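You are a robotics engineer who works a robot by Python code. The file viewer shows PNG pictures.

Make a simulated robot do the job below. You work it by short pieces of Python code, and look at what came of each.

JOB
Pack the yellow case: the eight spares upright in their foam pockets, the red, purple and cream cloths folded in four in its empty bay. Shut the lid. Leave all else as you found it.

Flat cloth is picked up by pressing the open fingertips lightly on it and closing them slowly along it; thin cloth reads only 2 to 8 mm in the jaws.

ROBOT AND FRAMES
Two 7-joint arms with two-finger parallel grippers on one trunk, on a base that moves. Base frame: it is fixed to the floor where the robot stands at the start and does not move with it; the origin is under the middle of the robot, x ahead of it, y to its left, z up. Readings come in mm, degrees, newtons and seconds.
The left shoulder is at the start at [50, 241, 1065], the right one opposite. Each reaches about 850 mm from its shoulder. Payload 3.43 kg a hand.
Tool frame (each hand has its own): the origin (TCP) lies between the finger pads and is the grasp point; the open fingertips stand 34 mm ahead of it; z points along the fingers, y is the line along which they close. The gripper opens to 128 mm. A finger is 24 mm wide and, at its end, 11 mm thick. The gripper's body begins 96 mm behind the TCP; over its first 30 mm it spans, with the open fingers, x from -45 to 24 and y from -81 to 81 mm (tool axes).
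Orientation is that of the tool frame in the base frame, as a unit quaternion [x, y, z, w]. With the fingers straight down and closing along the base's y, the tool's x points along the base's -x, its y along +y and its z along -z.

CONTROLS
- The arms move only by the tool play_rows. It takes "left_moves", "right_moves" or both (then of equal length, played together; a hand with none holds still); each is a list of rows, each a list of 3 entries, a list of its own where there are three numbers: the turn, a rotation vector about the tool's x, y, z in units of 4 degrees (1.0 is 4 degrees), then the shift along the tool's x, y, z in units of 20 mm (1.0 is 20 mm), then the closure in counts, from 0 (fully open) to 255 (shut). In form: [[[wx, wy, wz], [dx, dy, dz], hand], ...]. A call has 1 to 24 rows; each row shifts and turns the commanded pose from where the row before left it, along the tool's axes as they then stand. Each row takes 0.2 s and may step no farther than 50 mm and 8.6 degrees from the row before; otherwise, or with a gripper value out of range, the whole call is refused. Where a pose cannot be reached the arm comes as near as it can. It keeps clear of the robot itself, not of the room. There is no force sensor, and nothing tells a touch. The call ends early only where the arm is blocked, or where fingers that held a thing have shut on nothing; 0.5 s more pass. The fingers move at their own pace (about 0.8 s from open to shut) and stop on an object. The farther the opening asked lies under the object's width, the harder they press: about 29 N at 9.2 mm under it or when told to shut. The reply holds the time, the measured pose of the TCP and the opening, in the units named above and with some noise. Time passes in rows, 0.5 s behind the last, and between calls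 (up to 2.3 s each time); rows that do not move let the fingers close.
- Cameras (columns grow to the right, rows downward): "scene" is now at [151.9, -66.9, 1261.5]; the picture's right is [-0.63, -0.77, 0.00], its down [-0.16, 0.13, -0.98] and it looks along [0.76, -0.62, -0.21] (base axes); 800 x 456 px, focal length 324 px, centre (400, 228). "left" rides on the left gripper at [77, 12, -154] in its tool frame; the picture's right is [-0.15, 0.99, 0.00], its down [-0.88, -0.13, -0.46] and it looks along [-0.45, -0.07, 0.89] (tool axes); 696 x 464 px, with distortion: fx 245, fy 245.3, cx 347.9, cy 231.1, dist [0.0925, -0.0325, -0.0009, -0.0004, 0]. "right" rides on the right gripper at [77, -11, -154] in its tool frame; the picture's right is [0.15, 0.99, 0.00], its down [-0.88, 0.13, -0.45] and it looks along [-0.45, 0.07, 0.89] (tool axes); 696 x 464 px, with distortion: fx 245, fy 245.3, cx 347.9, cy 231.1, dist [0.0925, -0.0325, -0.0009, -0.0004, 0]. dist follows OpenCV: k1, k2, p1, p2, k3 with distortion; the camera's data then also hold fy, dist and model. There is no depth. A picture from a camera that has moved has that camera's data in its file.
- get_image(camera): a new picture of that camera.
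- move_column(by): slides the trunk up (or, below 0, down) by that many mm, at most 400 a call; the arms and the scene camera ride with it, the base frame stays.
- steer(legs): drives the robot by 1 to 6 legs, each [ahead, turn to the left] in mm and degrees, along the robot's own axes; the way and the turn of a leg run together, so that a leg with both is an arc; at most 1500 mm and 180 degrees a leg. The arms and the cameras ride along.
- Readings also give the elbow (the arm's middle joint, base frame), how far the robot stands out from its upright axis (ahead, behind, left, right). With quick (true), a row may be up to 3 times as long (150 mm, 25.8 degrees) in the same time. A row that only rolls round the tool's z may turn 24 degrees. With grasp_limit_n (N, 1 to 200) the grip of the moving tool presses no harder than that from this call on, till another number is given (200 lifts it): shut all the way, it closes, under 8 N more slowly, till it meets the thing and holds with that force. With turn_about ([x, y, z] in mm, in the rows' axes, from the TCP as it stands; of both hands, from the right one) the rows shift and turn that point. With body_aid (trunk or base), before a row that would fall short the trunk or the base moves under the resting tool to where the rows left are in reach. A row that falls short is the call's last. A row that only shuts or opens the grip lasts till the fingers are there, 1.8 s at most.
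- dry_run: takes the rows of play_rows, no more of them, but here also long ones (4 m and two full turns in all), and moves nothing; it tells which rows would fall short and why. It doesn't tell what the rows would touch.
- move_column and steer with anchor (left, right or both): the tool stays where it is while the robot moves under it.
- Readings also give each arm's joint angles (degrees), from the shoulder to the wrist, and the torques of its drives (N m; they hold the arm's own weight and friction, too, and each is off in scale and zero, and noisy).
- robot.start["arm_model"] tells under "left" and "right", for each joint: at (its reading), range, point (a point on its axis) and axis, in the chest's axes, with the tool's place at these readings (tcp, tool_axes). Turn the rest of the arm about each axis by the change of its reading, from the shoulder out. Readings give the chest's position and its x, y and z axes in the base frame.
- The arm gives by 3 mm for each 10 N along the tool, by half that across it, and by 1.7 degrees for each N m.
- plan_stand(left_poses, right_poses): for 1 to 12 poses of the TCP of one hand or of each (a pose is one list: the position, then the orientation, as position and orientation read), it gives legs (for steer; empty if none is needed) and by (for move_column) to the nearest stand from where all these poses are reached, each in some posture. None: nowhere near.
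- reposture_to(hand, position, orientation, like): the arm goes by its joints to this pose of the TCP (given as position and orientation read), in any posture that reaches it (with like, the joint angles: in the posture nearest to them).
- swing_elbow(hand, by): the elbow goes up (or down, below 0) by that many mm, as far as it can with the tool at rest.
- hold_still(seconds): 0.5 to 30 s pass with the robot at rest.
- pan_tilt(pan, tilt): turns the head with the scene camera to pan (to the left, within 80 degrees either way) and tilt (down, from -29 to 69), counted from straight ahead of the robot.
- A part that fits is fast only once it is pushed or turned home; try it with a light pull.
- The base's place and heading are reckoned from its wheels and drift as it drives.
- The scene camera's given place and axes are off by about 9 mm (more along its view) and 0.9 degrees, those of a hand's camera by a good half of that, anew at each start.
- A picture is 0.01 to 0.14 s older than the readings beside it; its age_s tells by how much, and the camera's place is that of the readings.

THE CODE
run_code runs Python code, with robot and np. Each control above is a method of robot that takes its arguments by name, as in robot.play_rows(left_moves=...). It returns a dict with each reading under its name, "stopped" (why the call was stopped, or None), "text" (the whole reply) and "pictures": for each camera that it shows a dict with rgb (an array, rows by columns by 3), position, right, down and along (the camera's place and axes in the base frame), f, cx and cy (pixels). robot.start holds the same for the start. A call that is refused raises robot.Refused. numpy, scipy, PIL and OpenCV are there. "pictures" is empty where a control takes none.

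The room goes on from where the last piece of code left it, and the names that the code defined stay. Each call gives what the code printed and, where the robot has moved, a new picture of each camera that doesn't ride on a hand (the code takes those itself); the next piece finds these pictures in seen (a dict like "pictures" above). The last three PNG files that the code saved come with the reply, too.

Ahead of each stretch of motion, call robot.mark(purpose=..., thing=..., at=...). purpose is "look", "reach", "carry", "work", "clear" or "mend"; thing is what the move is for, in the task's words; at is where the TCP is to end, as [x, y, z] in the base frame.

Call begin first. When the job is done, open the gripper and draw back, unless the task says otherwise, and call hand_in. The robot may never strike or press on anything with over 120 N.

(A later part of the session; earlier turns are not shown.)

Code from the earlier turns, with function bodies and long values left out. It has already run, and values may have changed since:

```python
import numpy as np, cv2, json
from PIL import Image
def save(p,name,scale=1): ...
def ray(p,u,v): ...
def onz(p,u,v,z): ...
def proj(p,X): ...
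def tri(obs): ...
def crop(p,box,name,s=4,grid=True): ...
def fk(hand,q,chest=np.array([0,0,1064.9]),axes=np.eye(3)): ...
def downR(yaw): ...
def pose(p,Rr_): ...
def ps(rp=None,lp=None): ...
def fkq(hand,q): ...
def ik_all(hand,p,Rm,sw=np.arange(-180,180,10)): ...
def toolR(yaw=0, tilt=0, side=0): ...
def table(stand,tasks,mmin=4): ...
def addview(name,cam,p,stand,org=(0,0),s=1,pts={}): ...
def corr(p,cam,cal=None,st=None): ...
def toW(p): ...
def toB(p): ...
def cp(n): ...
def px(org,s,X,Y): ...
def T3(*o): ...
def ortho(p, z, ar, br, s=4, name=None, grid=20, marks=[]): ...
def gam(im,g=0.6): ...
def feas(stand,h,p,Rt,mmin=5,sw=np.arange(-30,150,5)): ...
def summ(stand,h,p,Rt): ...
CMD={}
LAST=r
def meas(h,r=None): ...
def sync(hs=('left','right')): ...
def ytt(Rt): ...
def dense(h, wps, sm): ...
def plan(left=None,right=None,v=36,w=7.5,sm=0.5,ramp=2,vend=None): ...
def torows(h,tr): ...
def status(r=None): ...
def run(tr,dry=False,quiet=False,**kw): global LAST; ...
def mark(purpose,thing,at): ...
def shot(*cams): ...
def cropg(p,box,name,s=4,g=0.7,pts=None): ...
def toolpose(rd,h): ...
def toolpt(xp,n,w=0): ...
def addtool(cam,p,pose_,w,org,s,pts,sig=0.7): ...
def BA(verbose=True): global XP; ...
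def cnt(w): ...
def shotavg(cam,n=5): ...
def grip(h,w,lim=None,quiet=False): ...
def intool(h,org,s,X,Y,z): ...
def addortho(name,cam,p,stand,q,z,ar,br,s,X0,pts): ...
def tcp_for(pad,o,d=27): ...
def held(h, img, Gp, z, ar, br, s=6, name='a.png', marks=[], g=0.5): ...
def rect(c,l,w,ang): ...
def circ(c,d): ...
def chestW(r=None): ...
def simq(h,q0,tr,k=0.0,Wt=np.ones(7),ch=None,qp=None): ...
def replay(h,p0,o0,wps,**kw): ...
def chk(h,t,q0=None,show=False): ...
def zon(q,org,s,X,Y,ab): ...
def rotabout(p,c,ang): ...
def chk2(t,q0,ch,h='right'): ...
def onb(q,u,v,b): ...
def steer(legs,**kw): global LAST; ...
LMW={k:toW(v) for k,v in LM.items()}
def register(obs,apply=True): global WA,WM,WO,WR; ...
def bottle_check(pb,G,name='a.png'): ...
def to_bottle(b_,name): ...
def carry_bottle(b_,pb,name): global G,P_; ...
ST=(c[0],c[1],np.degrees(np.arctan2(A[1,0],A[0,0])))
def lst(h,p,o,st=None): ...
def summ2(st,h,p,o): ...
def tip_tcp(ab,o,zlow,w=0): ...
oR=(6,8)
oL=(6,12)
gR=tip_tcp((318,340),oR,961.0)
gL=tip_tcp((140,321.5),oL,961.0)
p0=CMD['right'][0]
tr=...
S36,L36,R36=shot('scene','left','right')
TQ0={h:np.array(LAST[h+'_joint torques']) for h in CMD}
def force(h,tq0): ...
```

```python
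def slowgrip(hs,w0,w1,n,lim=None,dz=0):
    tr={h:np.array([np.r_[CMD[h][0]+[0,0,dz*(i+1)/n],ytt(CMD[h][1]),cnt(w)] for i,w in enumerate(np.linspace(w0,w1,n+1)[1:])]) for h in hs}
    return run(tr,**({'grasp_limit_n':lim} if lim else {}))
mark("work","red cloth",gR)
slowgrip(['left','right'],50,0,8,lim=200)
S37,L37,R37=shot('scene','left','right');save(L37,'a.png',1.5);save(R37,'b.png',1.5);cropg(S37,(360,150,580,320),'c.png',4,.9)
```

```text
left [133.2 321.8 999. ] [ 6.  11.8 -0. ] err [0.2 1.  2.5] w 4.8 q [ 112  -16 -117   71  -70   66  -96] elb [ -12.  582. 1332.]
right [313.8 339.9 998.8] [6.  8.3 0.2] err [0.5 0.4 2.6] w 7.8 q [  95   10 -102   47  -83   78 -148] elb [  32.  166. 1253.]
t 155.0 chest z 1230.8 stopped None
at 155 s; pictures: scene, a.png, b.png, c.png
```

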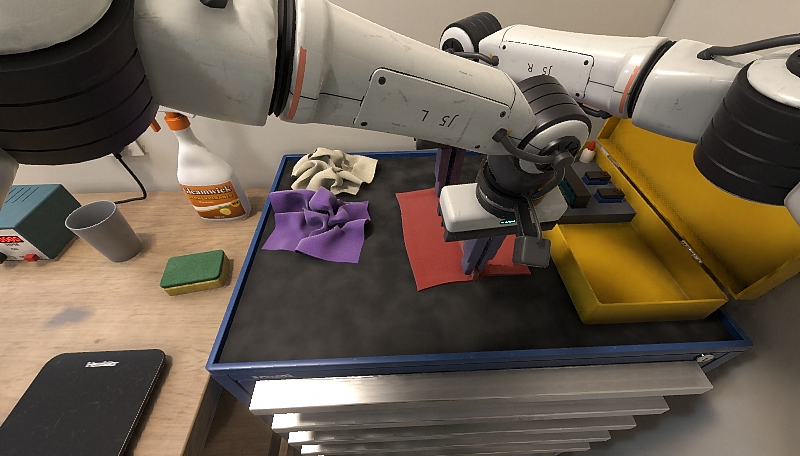

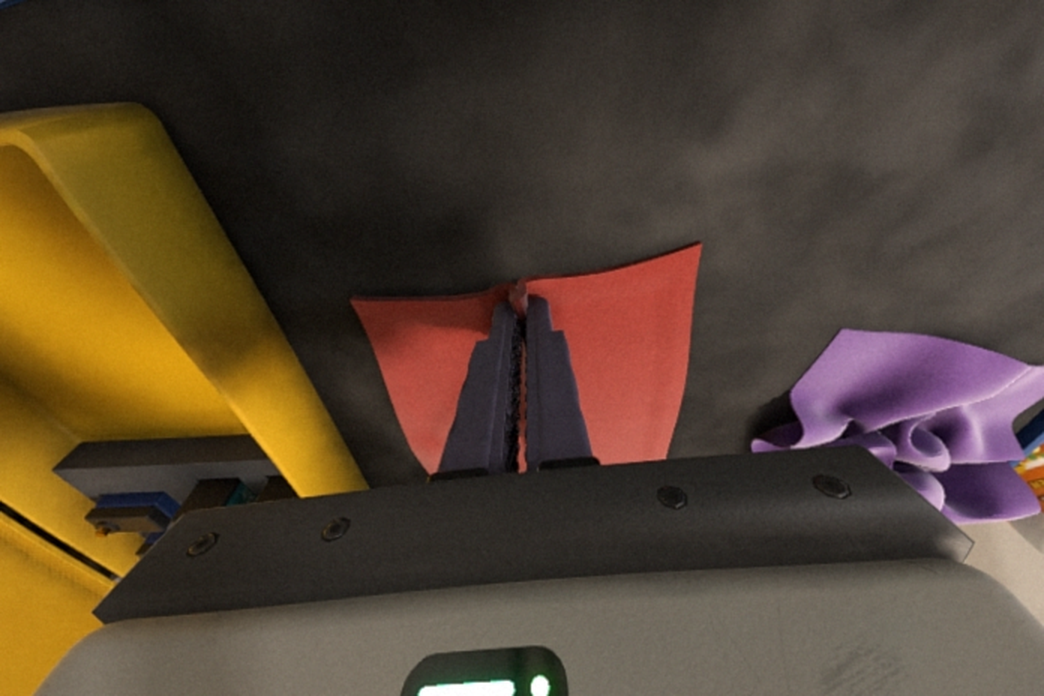

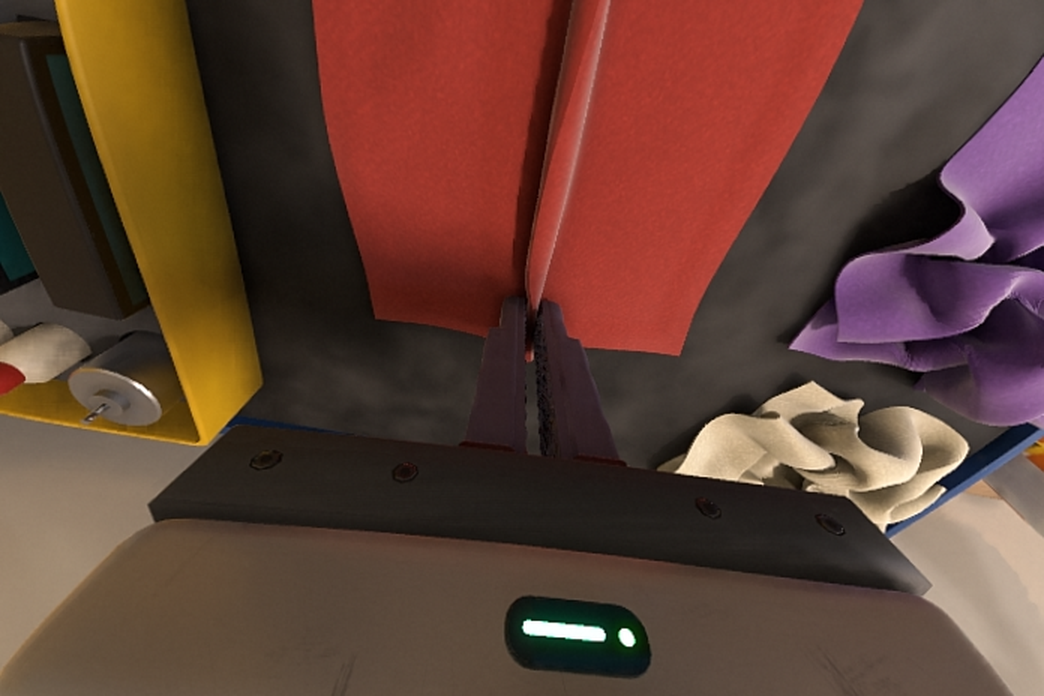

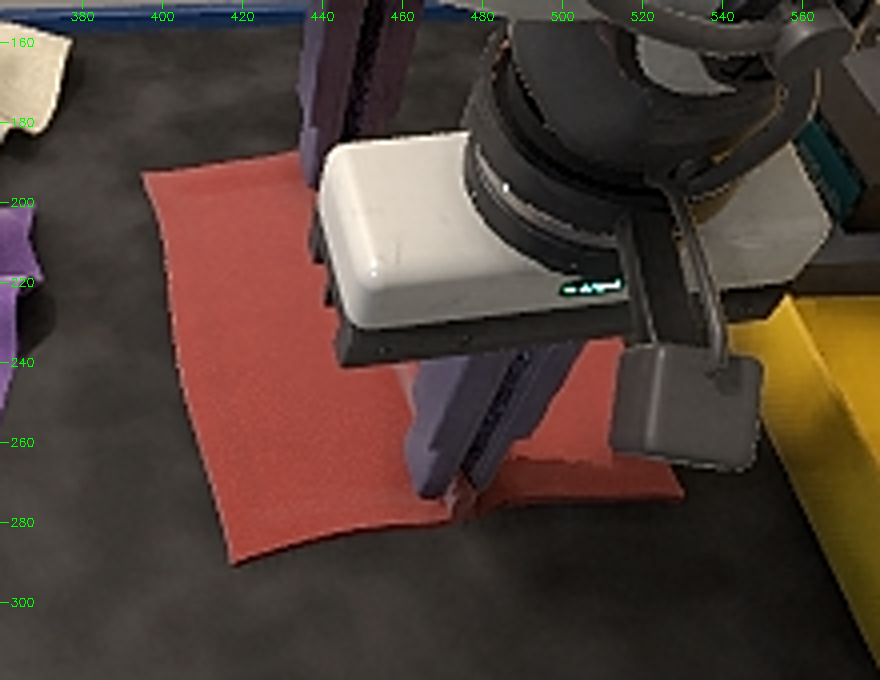

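```python
dR=np.array([-80,-35,98.]);dL=np.array([-80,-28,98.])
tr=plan(right=[(gR+[-15,-5,55],oR),(gR+dR,(4,8))],left=[(gL+[-15,-4,55],oL),(gL+dL,(4,12))],v=20)
chk('right',tr['right']);chk('left',tr['left'])
run(tr)
S38,L38,R38=shot('scene','left','right');save(L38,'a.png',1.5);save(R38,'b.png',1.5)
```

```text
right 10 rows; end q [ 108.   27. -100.   78.  -80.   86. -132.] margins [62. 33. 45. 46. 81. 29. 25.] elbow b min 79.0 z min 1256.0 end [  -0.   79. 1315.] err 0.0
left 10 rows; end q [ 125.  -16. -106.   80.  -63.   74.  -89.] margins [45.  7. 30. 64. 94. 41. 77.] elbow b min 578.0 z min 1334.0 end [ -46.  578. 1394.] err 0.0
left [  52.6  293.8 1093.7] [ 4.3 11.9 -0.1] err [-0.4  1.1 -0.8] w 4.4 q [ 121  -15 -102   80  -69   78  -87] elb [ -33.  584. 1377.]
right [ 233.7  304.8 1093.6] [3.9 8.2 0.1] err [ 0.4  0.3 -0.6] w 4.4 q [ 109   27 -102   78  -79   85 -132] elb [  -1.   79. 1318.]
t 158.2 chest z 1230.0 stopped None
at 159 s; pictures: scene, a.png, b.png
```

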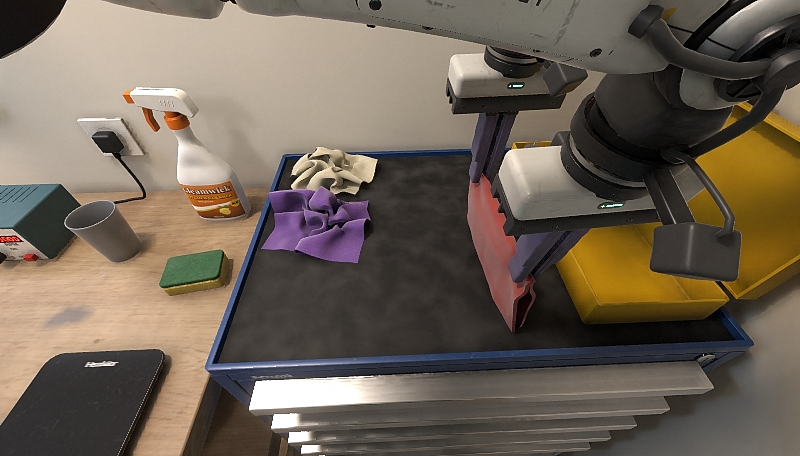

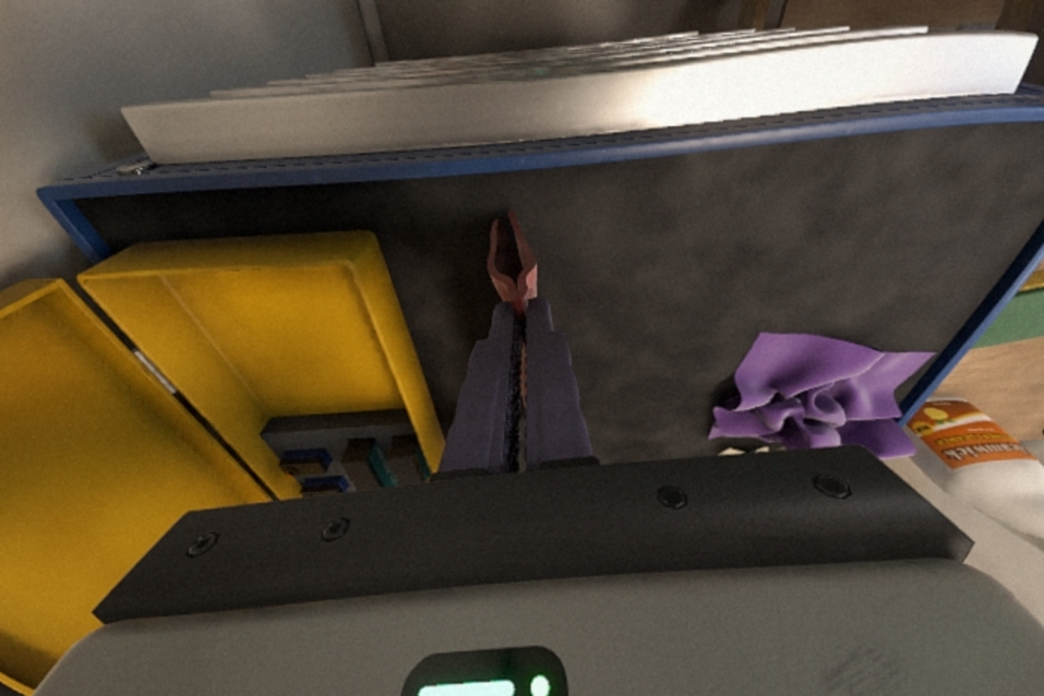

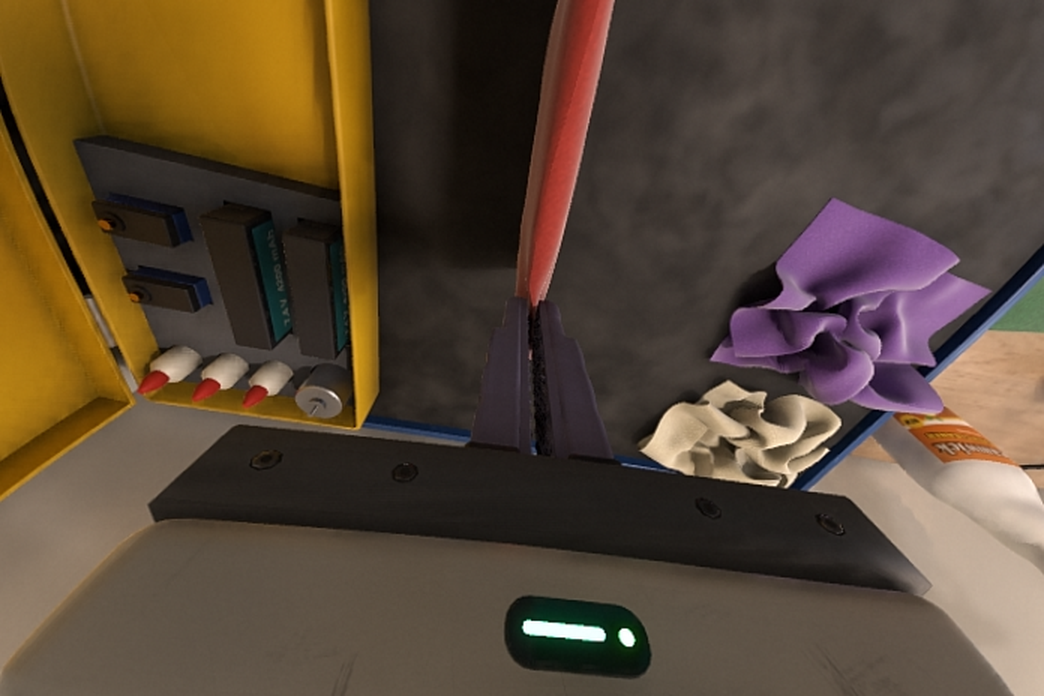

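```python
def tip(h): return CMD[h][0]+34*CMD[h][1].as_matrix()[:,2]
def T(p,o,w=None): return (np.array(p,float)-34*toolR(*o).as_matrix()[:,2],o,w)
tR,tL=tip('right'),tip('left');print(tR,tL)
def both(d,side,w=None): return T(tR+[-0.06*d[0],d[0],d[1]],(4,8,side),w),T(tL+[-0.06*d[0],d[0],d[1]],(4,12,side),w)
W_=[both((28,-16),-4),both((70,-52),-13),both((102,-84),-20)]
tr=plan(right=[w[0] for w in W_],left=[w[1] for w in W_],v=18);chk('right',tr['right']);chk('left',tr['left'])
mark("work","red cloth",W_[-1][0][0])
run(tr)
S39,L39,R39=shot('scene','left','right');save(L39,'a.png',1.5);save(R39,'b.png',1.5)
```

```text
[ 238.01439513  304.83546293 1060.53090411] [  60.02150499  293.25419689 1061.2870286 ]
right 10 rows; end q [ 101.   -6. -111.   56.  -86.   91. -121.] margins [61. 17. 36. 54. 78. 24. 41.] elbow b min 85.0 z min 1282.0 end [  24.  251. 1282.] err 0.0
left 10 rows; end q [ 114.   18. -114.  119.  -95.   48.  -76.] margins [49. 10. 33. 25. 69. 38. 85.] elbow b min 591.0 z min 1343.0 end [ -14.  760. 1343.] err 0.0
left [  46.4  407.7 1008.1] [  4.1  12.1 -19.9] err [-0.1  1.3 -0.4] w 4.4 q [ 114   18 -114  119  -95   48  -76] elb [ -14.  761. 1343.]
right [ 227.   418.1 1008. ] [  4.2   8.4 -19.9] err [ 0.3 -0.  -0.2] w 4.4 q [ 101   -5 -111   57  -87   91 -121] elb [  25.  250. 1281.]
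t 161.1 chest z 1231.0 stopped None
at 161 s; pictures: scene, a.png, b.png
```

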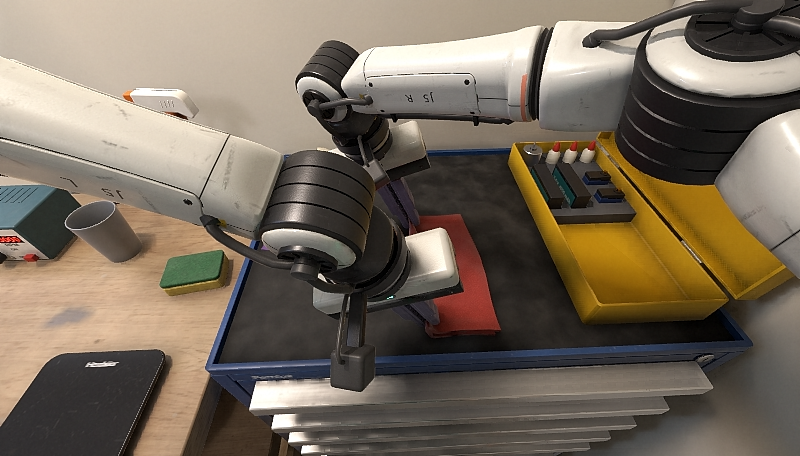

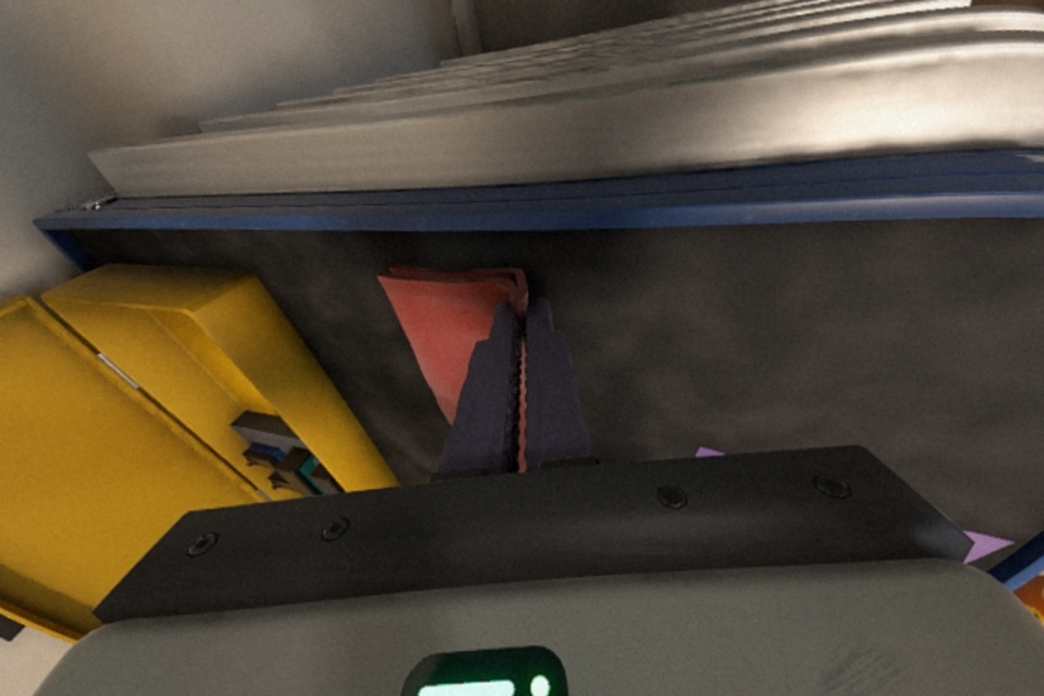

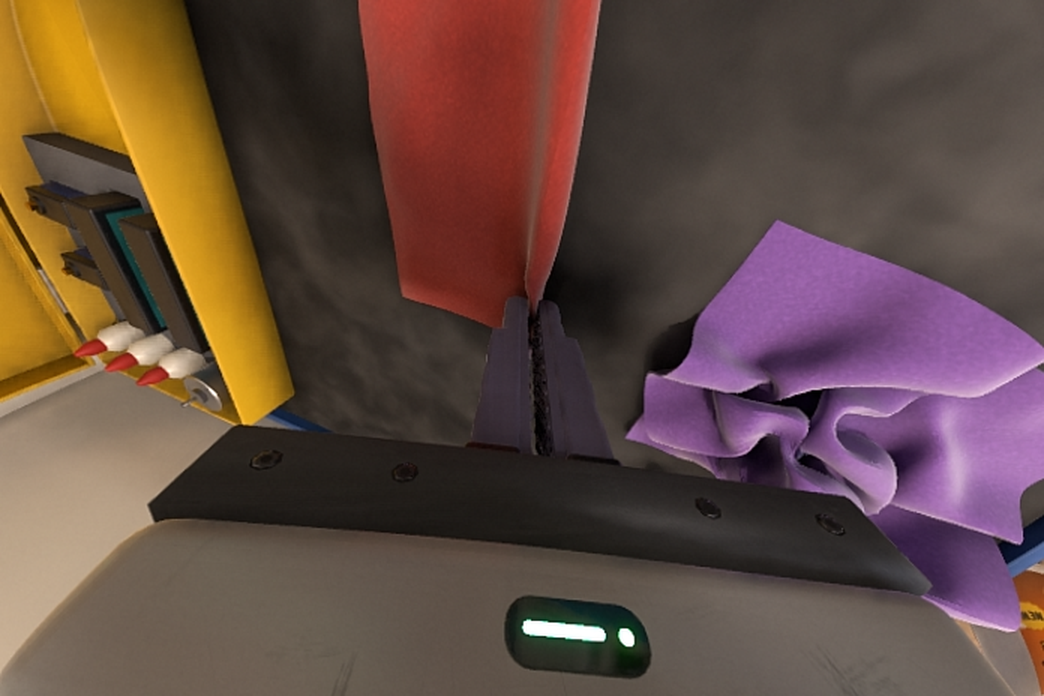

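```python
mark("clear","red cloth",(290,250,1380))
grip(['left','right'],26,quiet=True)
tR,tL=tip('right'),tip('left')
tr=plan(right=[T(tR+[0,22,26],(4,8,-20)),T(tR+[0,22,75],(4,10,-15)),((290,300,1300),(0,24,-4)),((290,245,1380),(0,28,0))],left=[T(tL+[0,22,26],(4,12,-20)),T(tL+[0,26,60],(8,10,-15)),((95,440,1090),(50,4,-4),55),((138,400,1065),(90,-4,0))],v=[16,28,40,36])
chk('right',tr['right']);chk('left',tr['left']);run(tr,dry=True)
```

```text
right 18 rows; end q [ 130.   18.  -95.   44.  -82.   98. -152.] margins [40. 14. 37. 42. 78. 17. 20.] elbow b min 125.0 z min 1282.0 end [ -41.  125. 1423.] err 0.0
left 18 rows; end q [ 117.    1. -116.   76.  -54.   72.  -28.] margins [47. 24. 31. 23. 70. 41. 91.] elbow b min 669.0 z min 1345.0 end [ -11.  669. 1366.] err 0.0
18 rows; every row is in reach
at 162 s; pictures: scene
```

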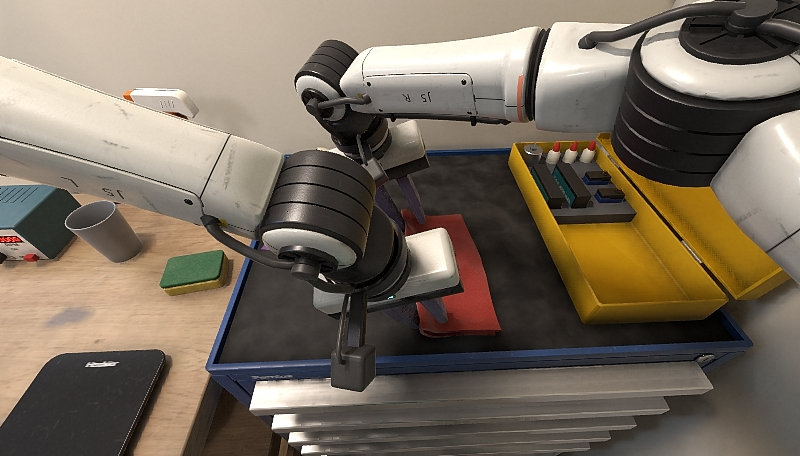

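```python
tr=plan(right=[T(tR+[0,22,26],(4,8,-20)),T(tR+[3,22,75],(4,10,-15)),((290,300,1300),(0,22,-4)),((290,245,1380),(0,28,0))],left=[T(tL+[0,22,26],(4,12,-20)),T(tL+[0,26,55],(8,10,-15)),((65,440,1075),(40,4,-4),55),((138,400,1060),(90,-4,0))],v=[16,28,40,36])
run(tr)
S40,L40,R40=shot('scene','left','right');save(L40,'a.png',1.5)
Image.fromarray(gam(np.hstack([ortho(corr(S40,'scene'),967,(0,300),(260,480),3.5,grid=20),ortho(corr(L40,'left'),967,(0,300),(260,480),3.5,grid=20)]),.8)).save('b.png')
```

```text
left [ 138.2  401.7 1059.1] [89.8 -4.  -0. ] err [ 0.2  1.7 -0.9] w 54.4 q [ 117    1 -116   76  -54   71  -28] elb [ -10.  670. 1365.]
right [ 290.1  245.6 1380.5] [ 0.1 27.8 -0.1] err [0.1 0.6 0.5] w 25.5 q [ 130   17  -95   43  -82   98 -153] elb [ -41.  128. 1423.]
t 166.5 chest z 1230.2 stopped None
at 166 s; pictures: scene, a.png, b.png
```

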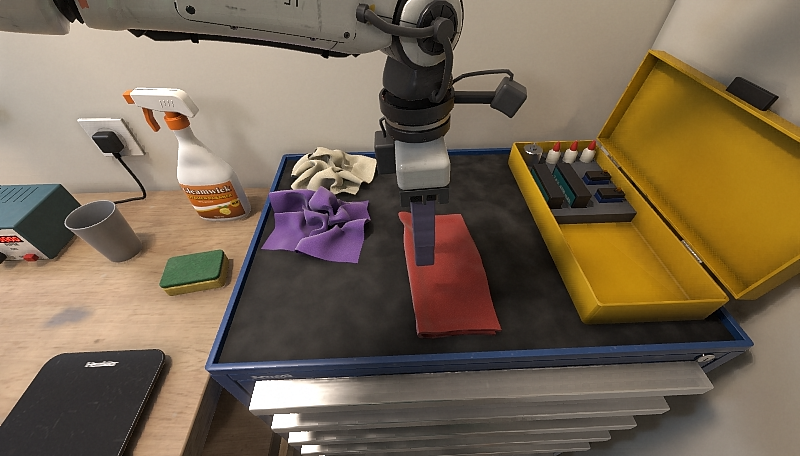

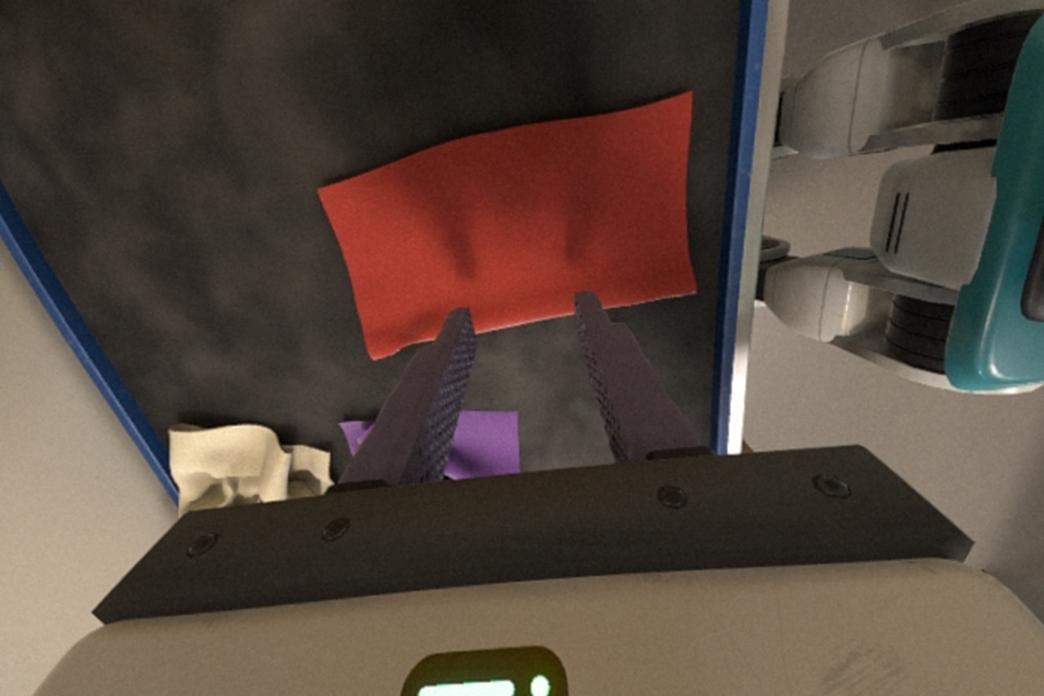

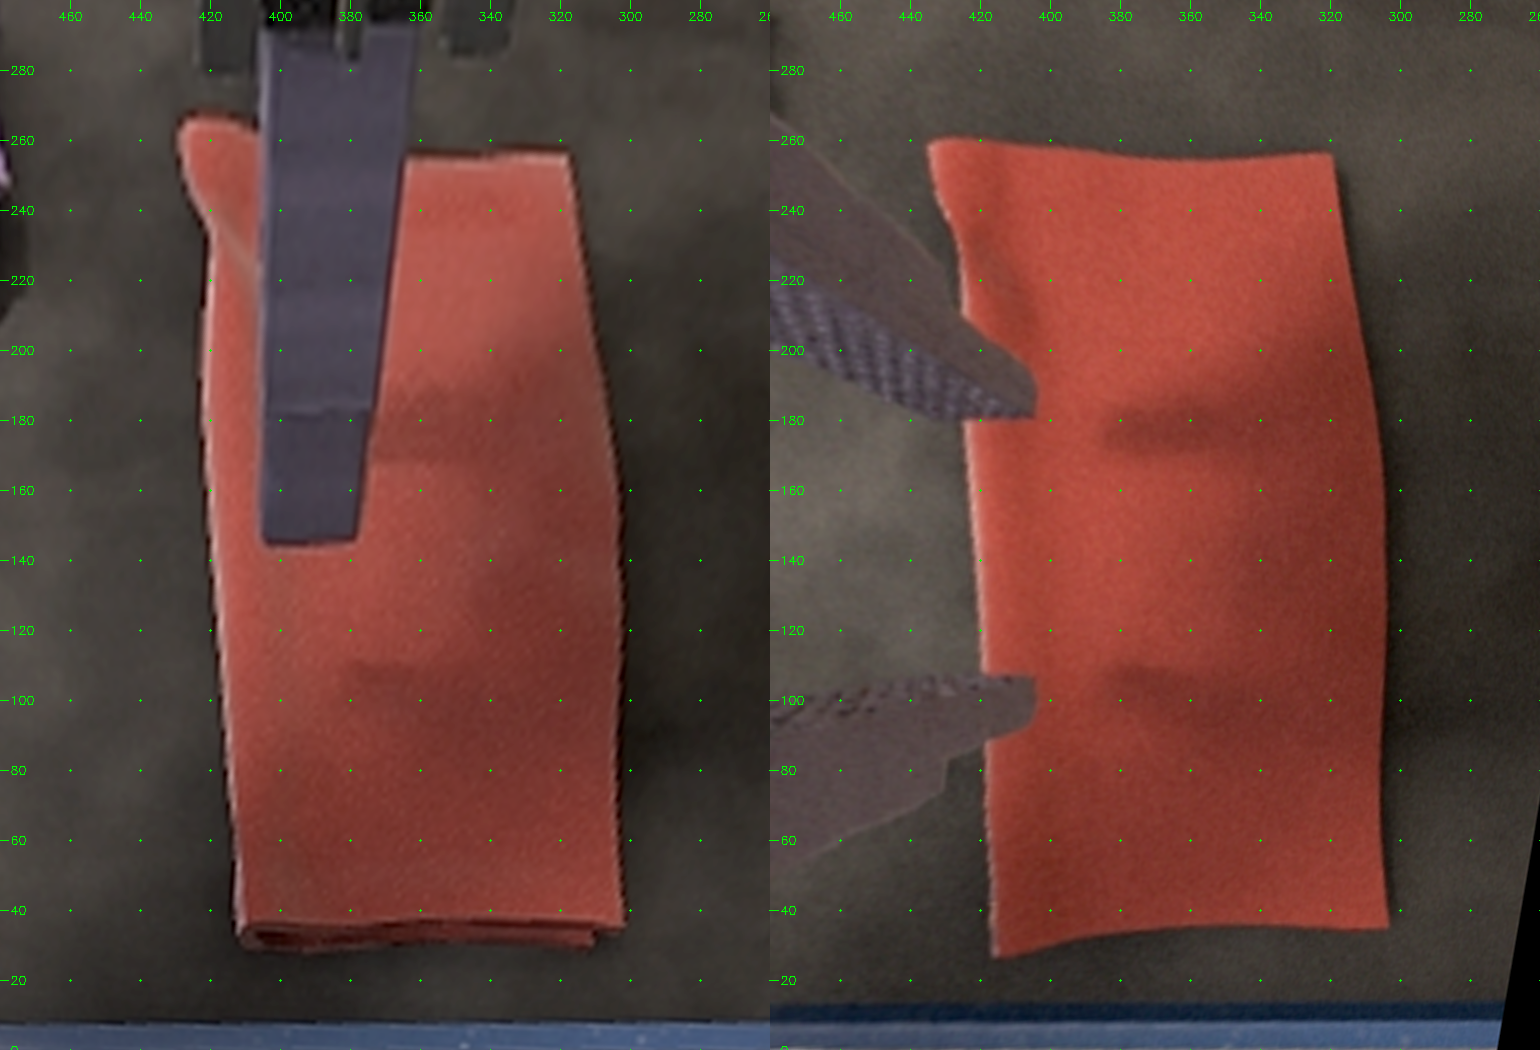

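```python
CMD['left']=(CMD['left'][0]+[0,1.2,-0.5],CMD['left'][1])
TQ0={h:np.array(LAST[h+'_joint torques']) for h in CMD}
oL=(93,-3);gL=tip_tcp((144.5,368),oL,963.5)
mark("reach","red cloth",gL)
run(plan(left=[(gL+[0,0,18],oL),(gL,oL)],v=[20,7],ramp=1));print(force('left',TQ0['left']))
mark("work","red cloth",gL)
slowgrip(['left'],55,0,9,dz=0.9)
S41,L41=shot('scene','left');save(L41,'a.png',1.5);cropg(S41,(370,190,530,350),'c.png',5,.9)
```

```text
left [ 144.2  369.5 1000.9] [93.1 -3.1 -0.3] err [-0.2 -0.3  2.9] w 54.4 q [ 111   -7 -119   70  -57   67  -24] elb [   0.  630. 1329.]
right [ 289.5  245.7 1380.8] [ 0.1 27.9 -0. ] err [-0.5  0.7  0.8] w 25.5 q [ 130   17  -95   43  -82   98 -153] elb [ -41.  128. 1423.]
t 168.2 chest z 1230.4 stopped None
[ 0.  -0.6  5.2]
left [ 145.1  369.4 1001.7] [92.9 -3.2 -0.1] err [ 0.6 -0.4  2.8] w 8.9 q [ 110   -6 -119   70  -57   67  -24] elb [   1.  631. 1328.]
right [ 289.9  245.5 1380.5] [ 0.1 27.8 -0.1] err [-0.1  0.5  0.5] w 25.5 q [ 130   17  -95   43  -82   98 -153] elb [ -41.  128. 1423.]
t 176.0 chest z 1230.3 stopped None
at 176 s; pictures: scene, a.png, c.png
```

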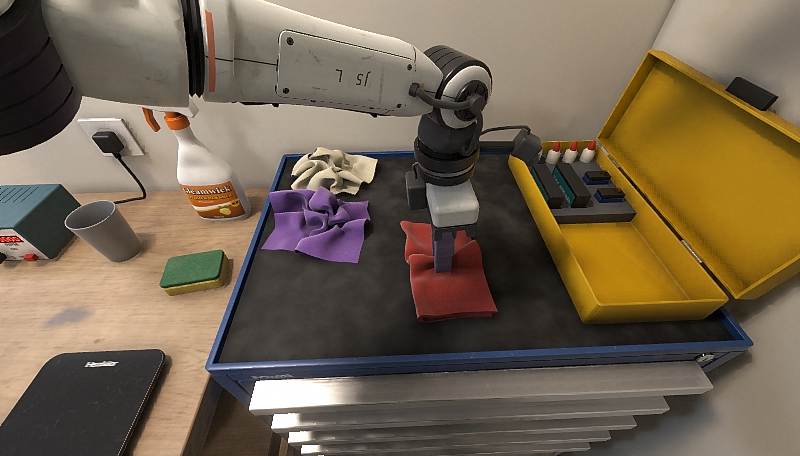

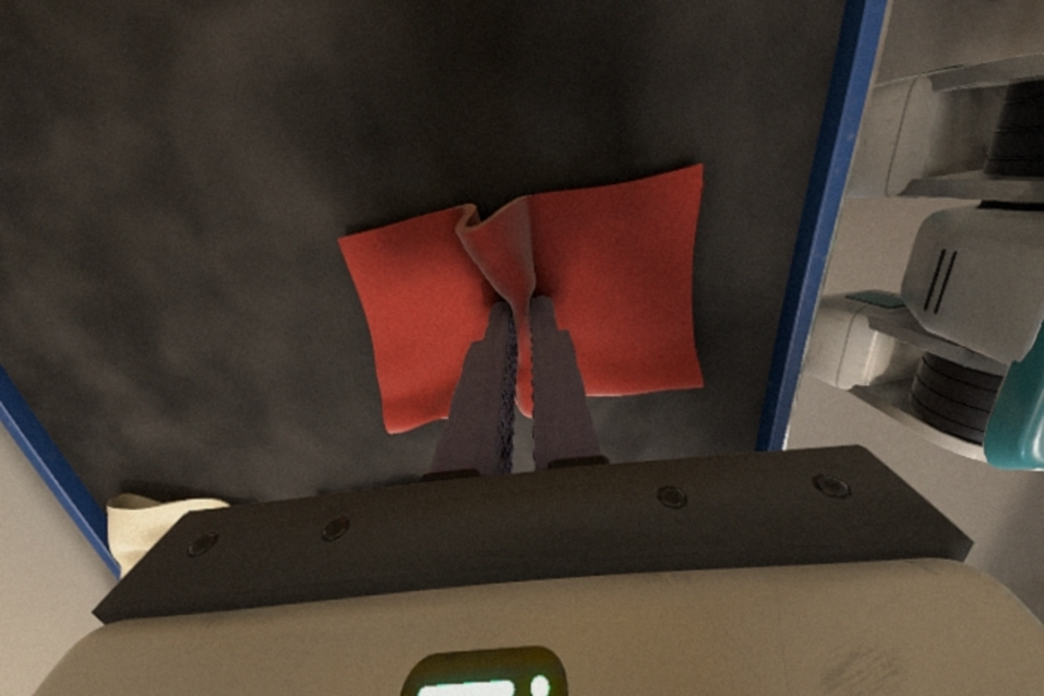

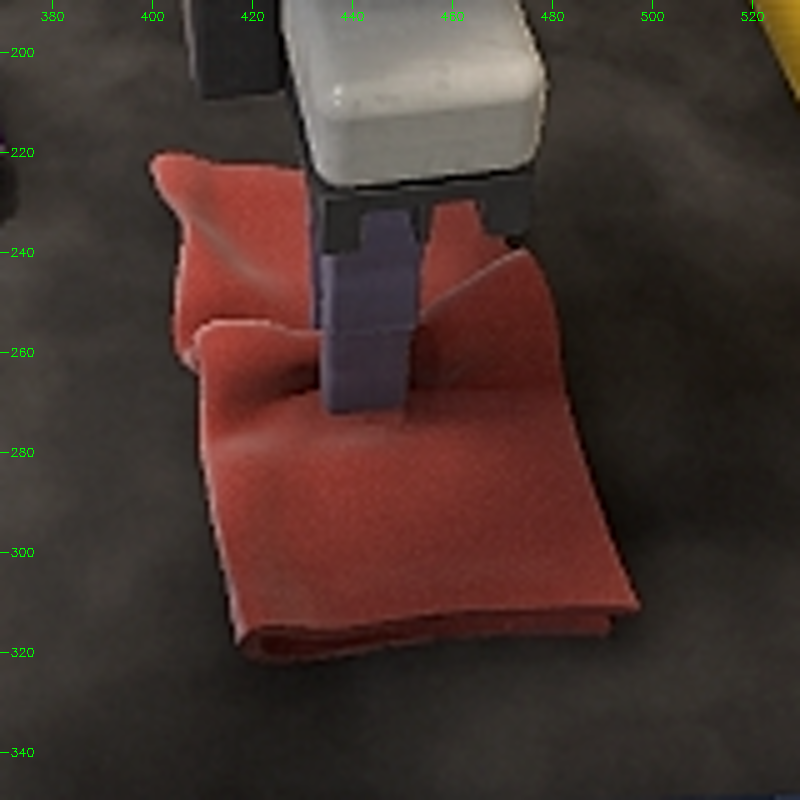

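```python
tL=tip('left')
tr=plan(left=[T(tL+[0,0,85],(90,-3,0)),T((155,362,1112),(14,0,-14))],right=[((292,265,1382),None),((295,310,1385),(8,28,0))],v=[20,30],w=7)
chk('left',tr['left']);chk('right',tr['right'])
mark("carry","red cloth",(135,160,1025))
run(tr)
S42=shot('scene')[0];cropg(S42,(330,120,560,350),'c.png',4,.9)
steer([[0,-12]])
S43,L43,R43=shot('scene','left','right');save(L43,'a.png',1.5);save(R43,'b.png',1.5)
```

```text
left 18 rows; end q [ 115.    4.  -99.   72.  -61.   78. -102.] margins [ 52.  16.  28.  65. 103.  37.  70.] elbow b min 631.0 z min 1330.0 end [  -8.  687. 1358.] err 0.0
right 18 rows; end q [ 129.    8.  -93.   33.  -80.   97. -160.] margins [40. 31. 52. 31. 82. 17. 12.] elbow b min 127.0 z min 1423.0 end [ -34.  178. 1424.] err 0.0
left [ 153.1  370.4 1144.6] [ 14.   -0.1 -13.9] err [ 0.1  0.4 -0.4] w 8.5 q [ 115    4 -100   72  -61   78 -102] elb [  -8.  687. 1359.]
right [ 294.9  311.2 1385. ] [ 8.  28.2 -0.1] err [-0.1  1.2  0. ] w 25.5 q [ 129    8  -93   34  -80   97 -159] elb [ -34.  176. 1425.]
t 180.0 chest z 1231.2 stopped None
left [ 129.6  270.1 1144.5] [  2.1  -0.1 -13.8] err [ 0.3  0.4 -0.5] w 8.5 q [ 115    4 -100   72  -61   78 -102] elb [  39.  614. 1359.]
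right [ 256.1  182.8 1384.9] [-4.1 28.1 -0.1] err [ 0.4  1.3 -0.1] w 25.5 q [ 129    8  -93   34  -80   97 -159] elb [ -94.  120. 1425.]
t 181.8 chest z 1231.2 stopped None
chest [-333.4  431.7 1231.2] -10.3
at 183 s; pictures: scene, c.png, a.png, b.png
```

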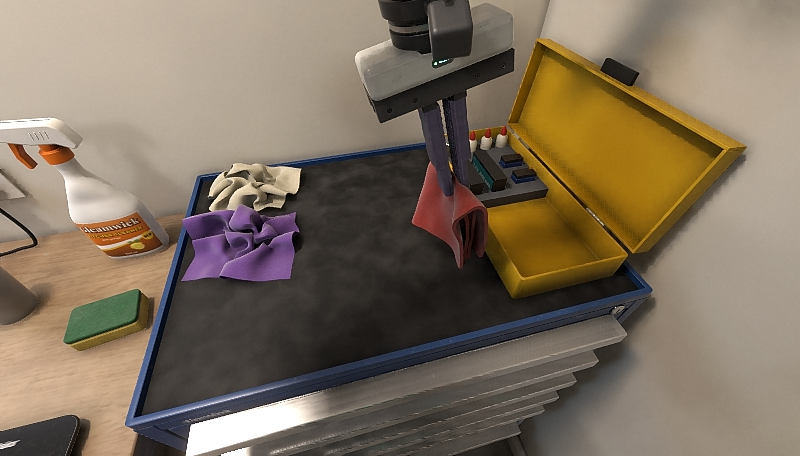

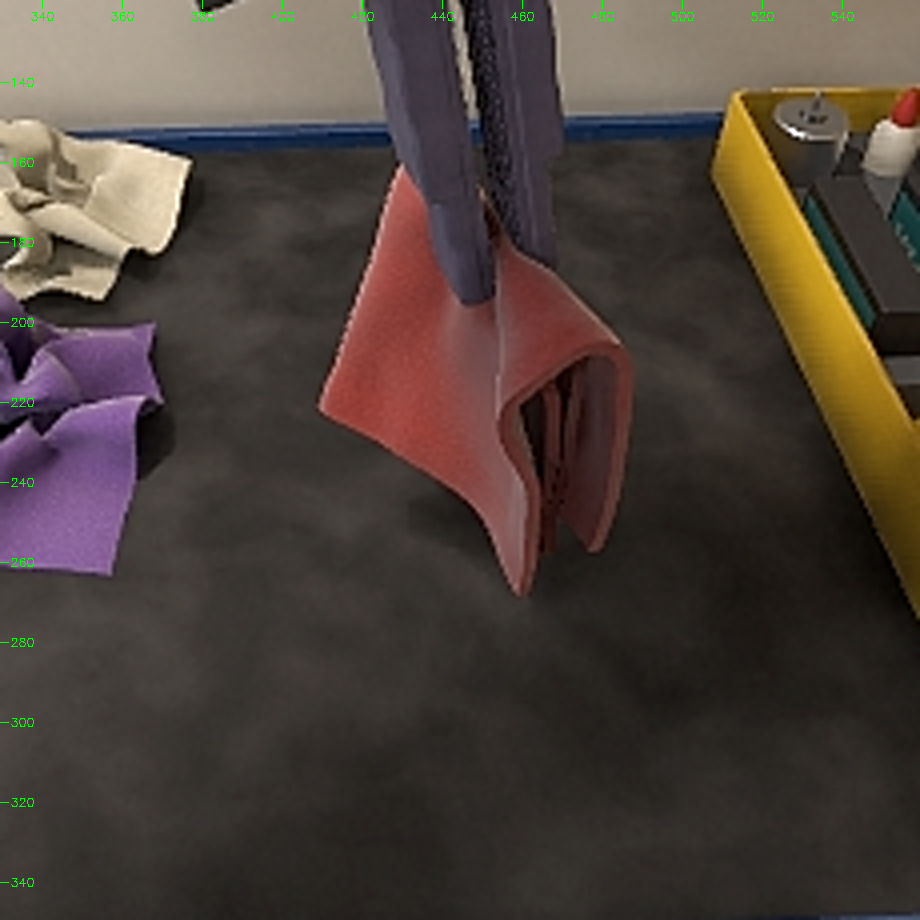

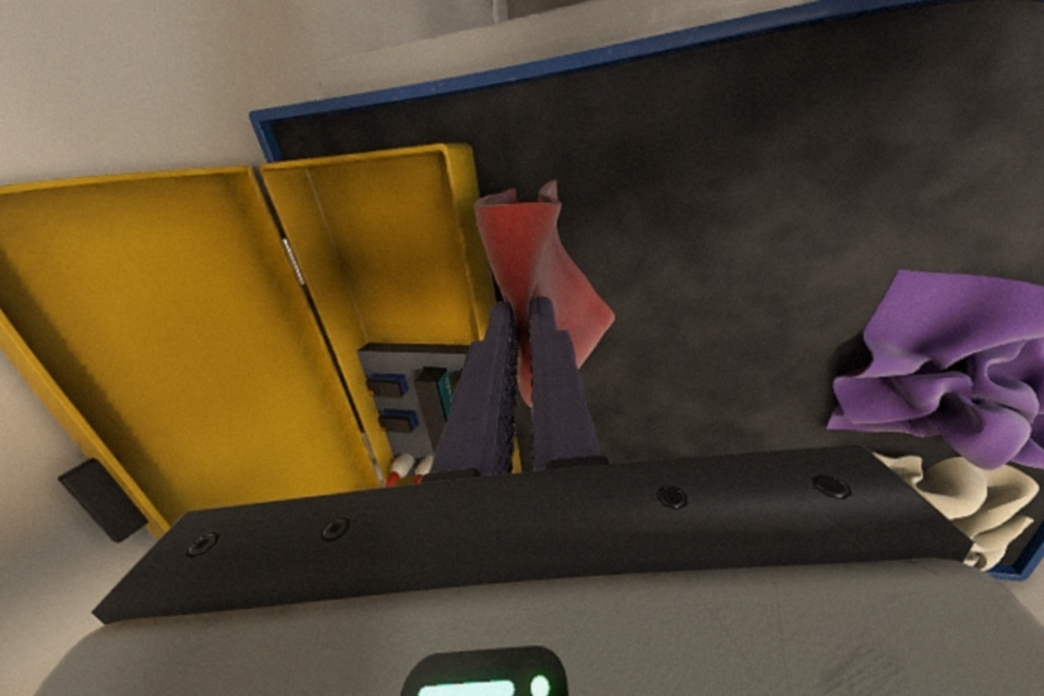

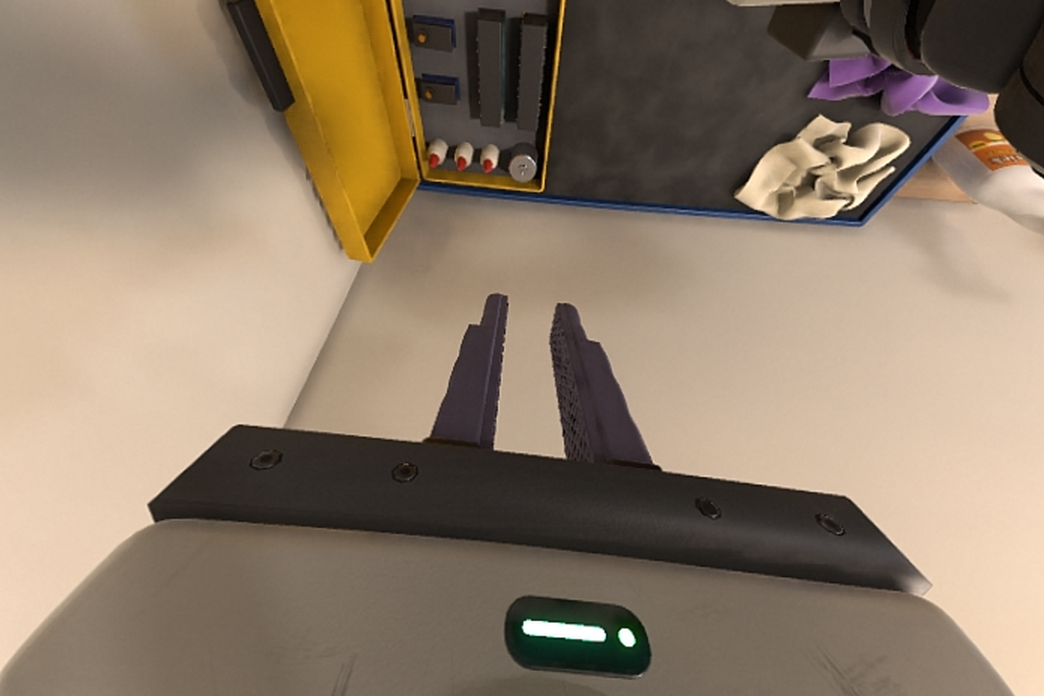

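```python
def overlay(p,cam,keys,box,name,s=3):
    q=corr(p,cam);im=np.asarray(p['rgb']).astype(np.uint8)[box[1]:box[3],box[0]:box[2]];im=cv2.resize(im,None,fx=s,fy=s,interpolation=cv2.INTER_CUBIC)
    for k in keys:
        u,v=proj(q,toB(LMW[k]))[0];c_=(int(round((u-box[0]+.5)*s)),int(round((v-box[1]+.5)*s)));cv2.circle(im,c_,5,(0,255,255),1)
    Image.fromarray(im).save(name)
register([('scene',S43,1,dict(cNL=(521.5,281.5),cNR=(628,253.5),pNR=(291,279),pNL=(181,280.5),cabNL=(135,417),cr=(301,168)),1),('left',L43,1.5,dict(cNL=(445,149),cNR=(262,167),pNR=(899,270),fo=(358,350)),1)])
overlay(S43,'scene',['cNL','cNR','pNR','pNL','cabNL','cabNR','cr','fo','cabFL'],(100,100,700,440),'a.png',2)
tr=plan(left=[T((133,140,1115),(0,2,-36)),T((135,72,1085),(0,3,-45))],v=22);chk('left',tr['left']);run(tr,dry=True)
```

```text
shift [ 0.44 -0.6  -0.16] res [ 0.3 -3.2 -1.   1.2 -1.  -0.9  0.1  0.1 -1.   0.2  1.1  0.7  0.  -0.1 -0.8  0.2 -0.1 -0.1 -0.9  0.8]
left 11 rows; end q [ 100.   -6.  -96.   62.  -69.   44. -107.] margins [55. 17. 48. 60. 95. 39. 65.] elbow b min 553.0 z min 1280.0 end [  45.  553. 1280.] err 0.0
11 rows; every row is in reach
at 183 s; pictures: scene, a.png
```

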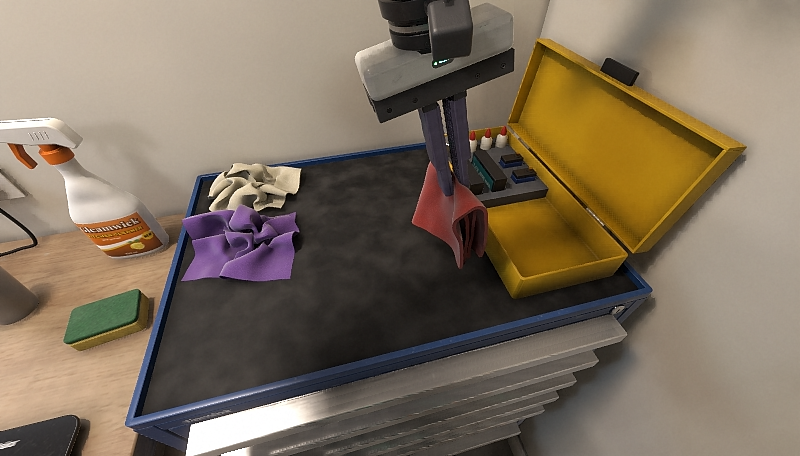

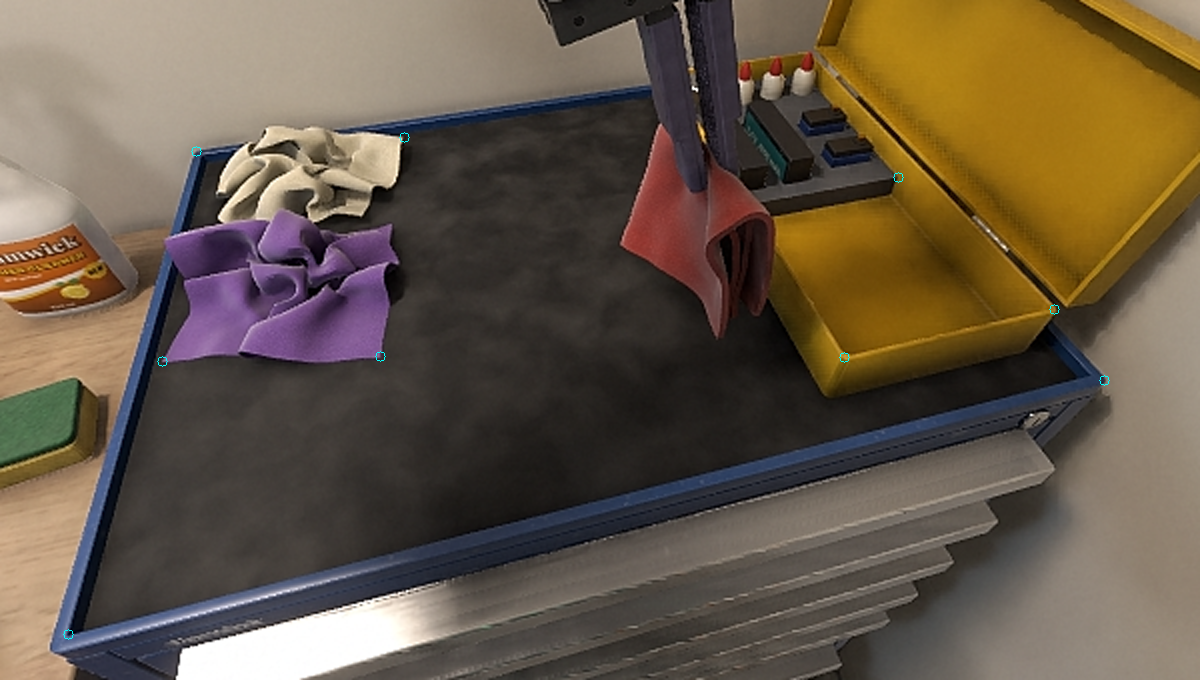

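```python
run(plan(left=[T((133,145,1115),(0,2,-36)),T((135,80,1088),(0,3,-45))],v=22))
S44,L44=shot('scene','left');cropg(S44,(460,120,680,320),'c.png',5,.9);cropg(L44,(180,60,520,330),'a.png',3,.8)
```

```text
left [ 133.9  104.7 1112.2] [  0.2   2.8 -44.8] err [0.2 0.6 0.2] w 8.5 q [ 100   -5  -96   65  -70   44 -106] elb [  48.  562. 1283.]
right [ 255.8  183.2 1385. ] [-3.9 28.1 -0.1] err [ 0.3  1.2 -0. ] w 25.5 q [ 129    8  -93   34  -80   97 -159] elb [ -94.  120. 1424.]
t 185.0 chest z 1230.8 stopped None
at 186 s; pictures: scene, c.png, a.png
```

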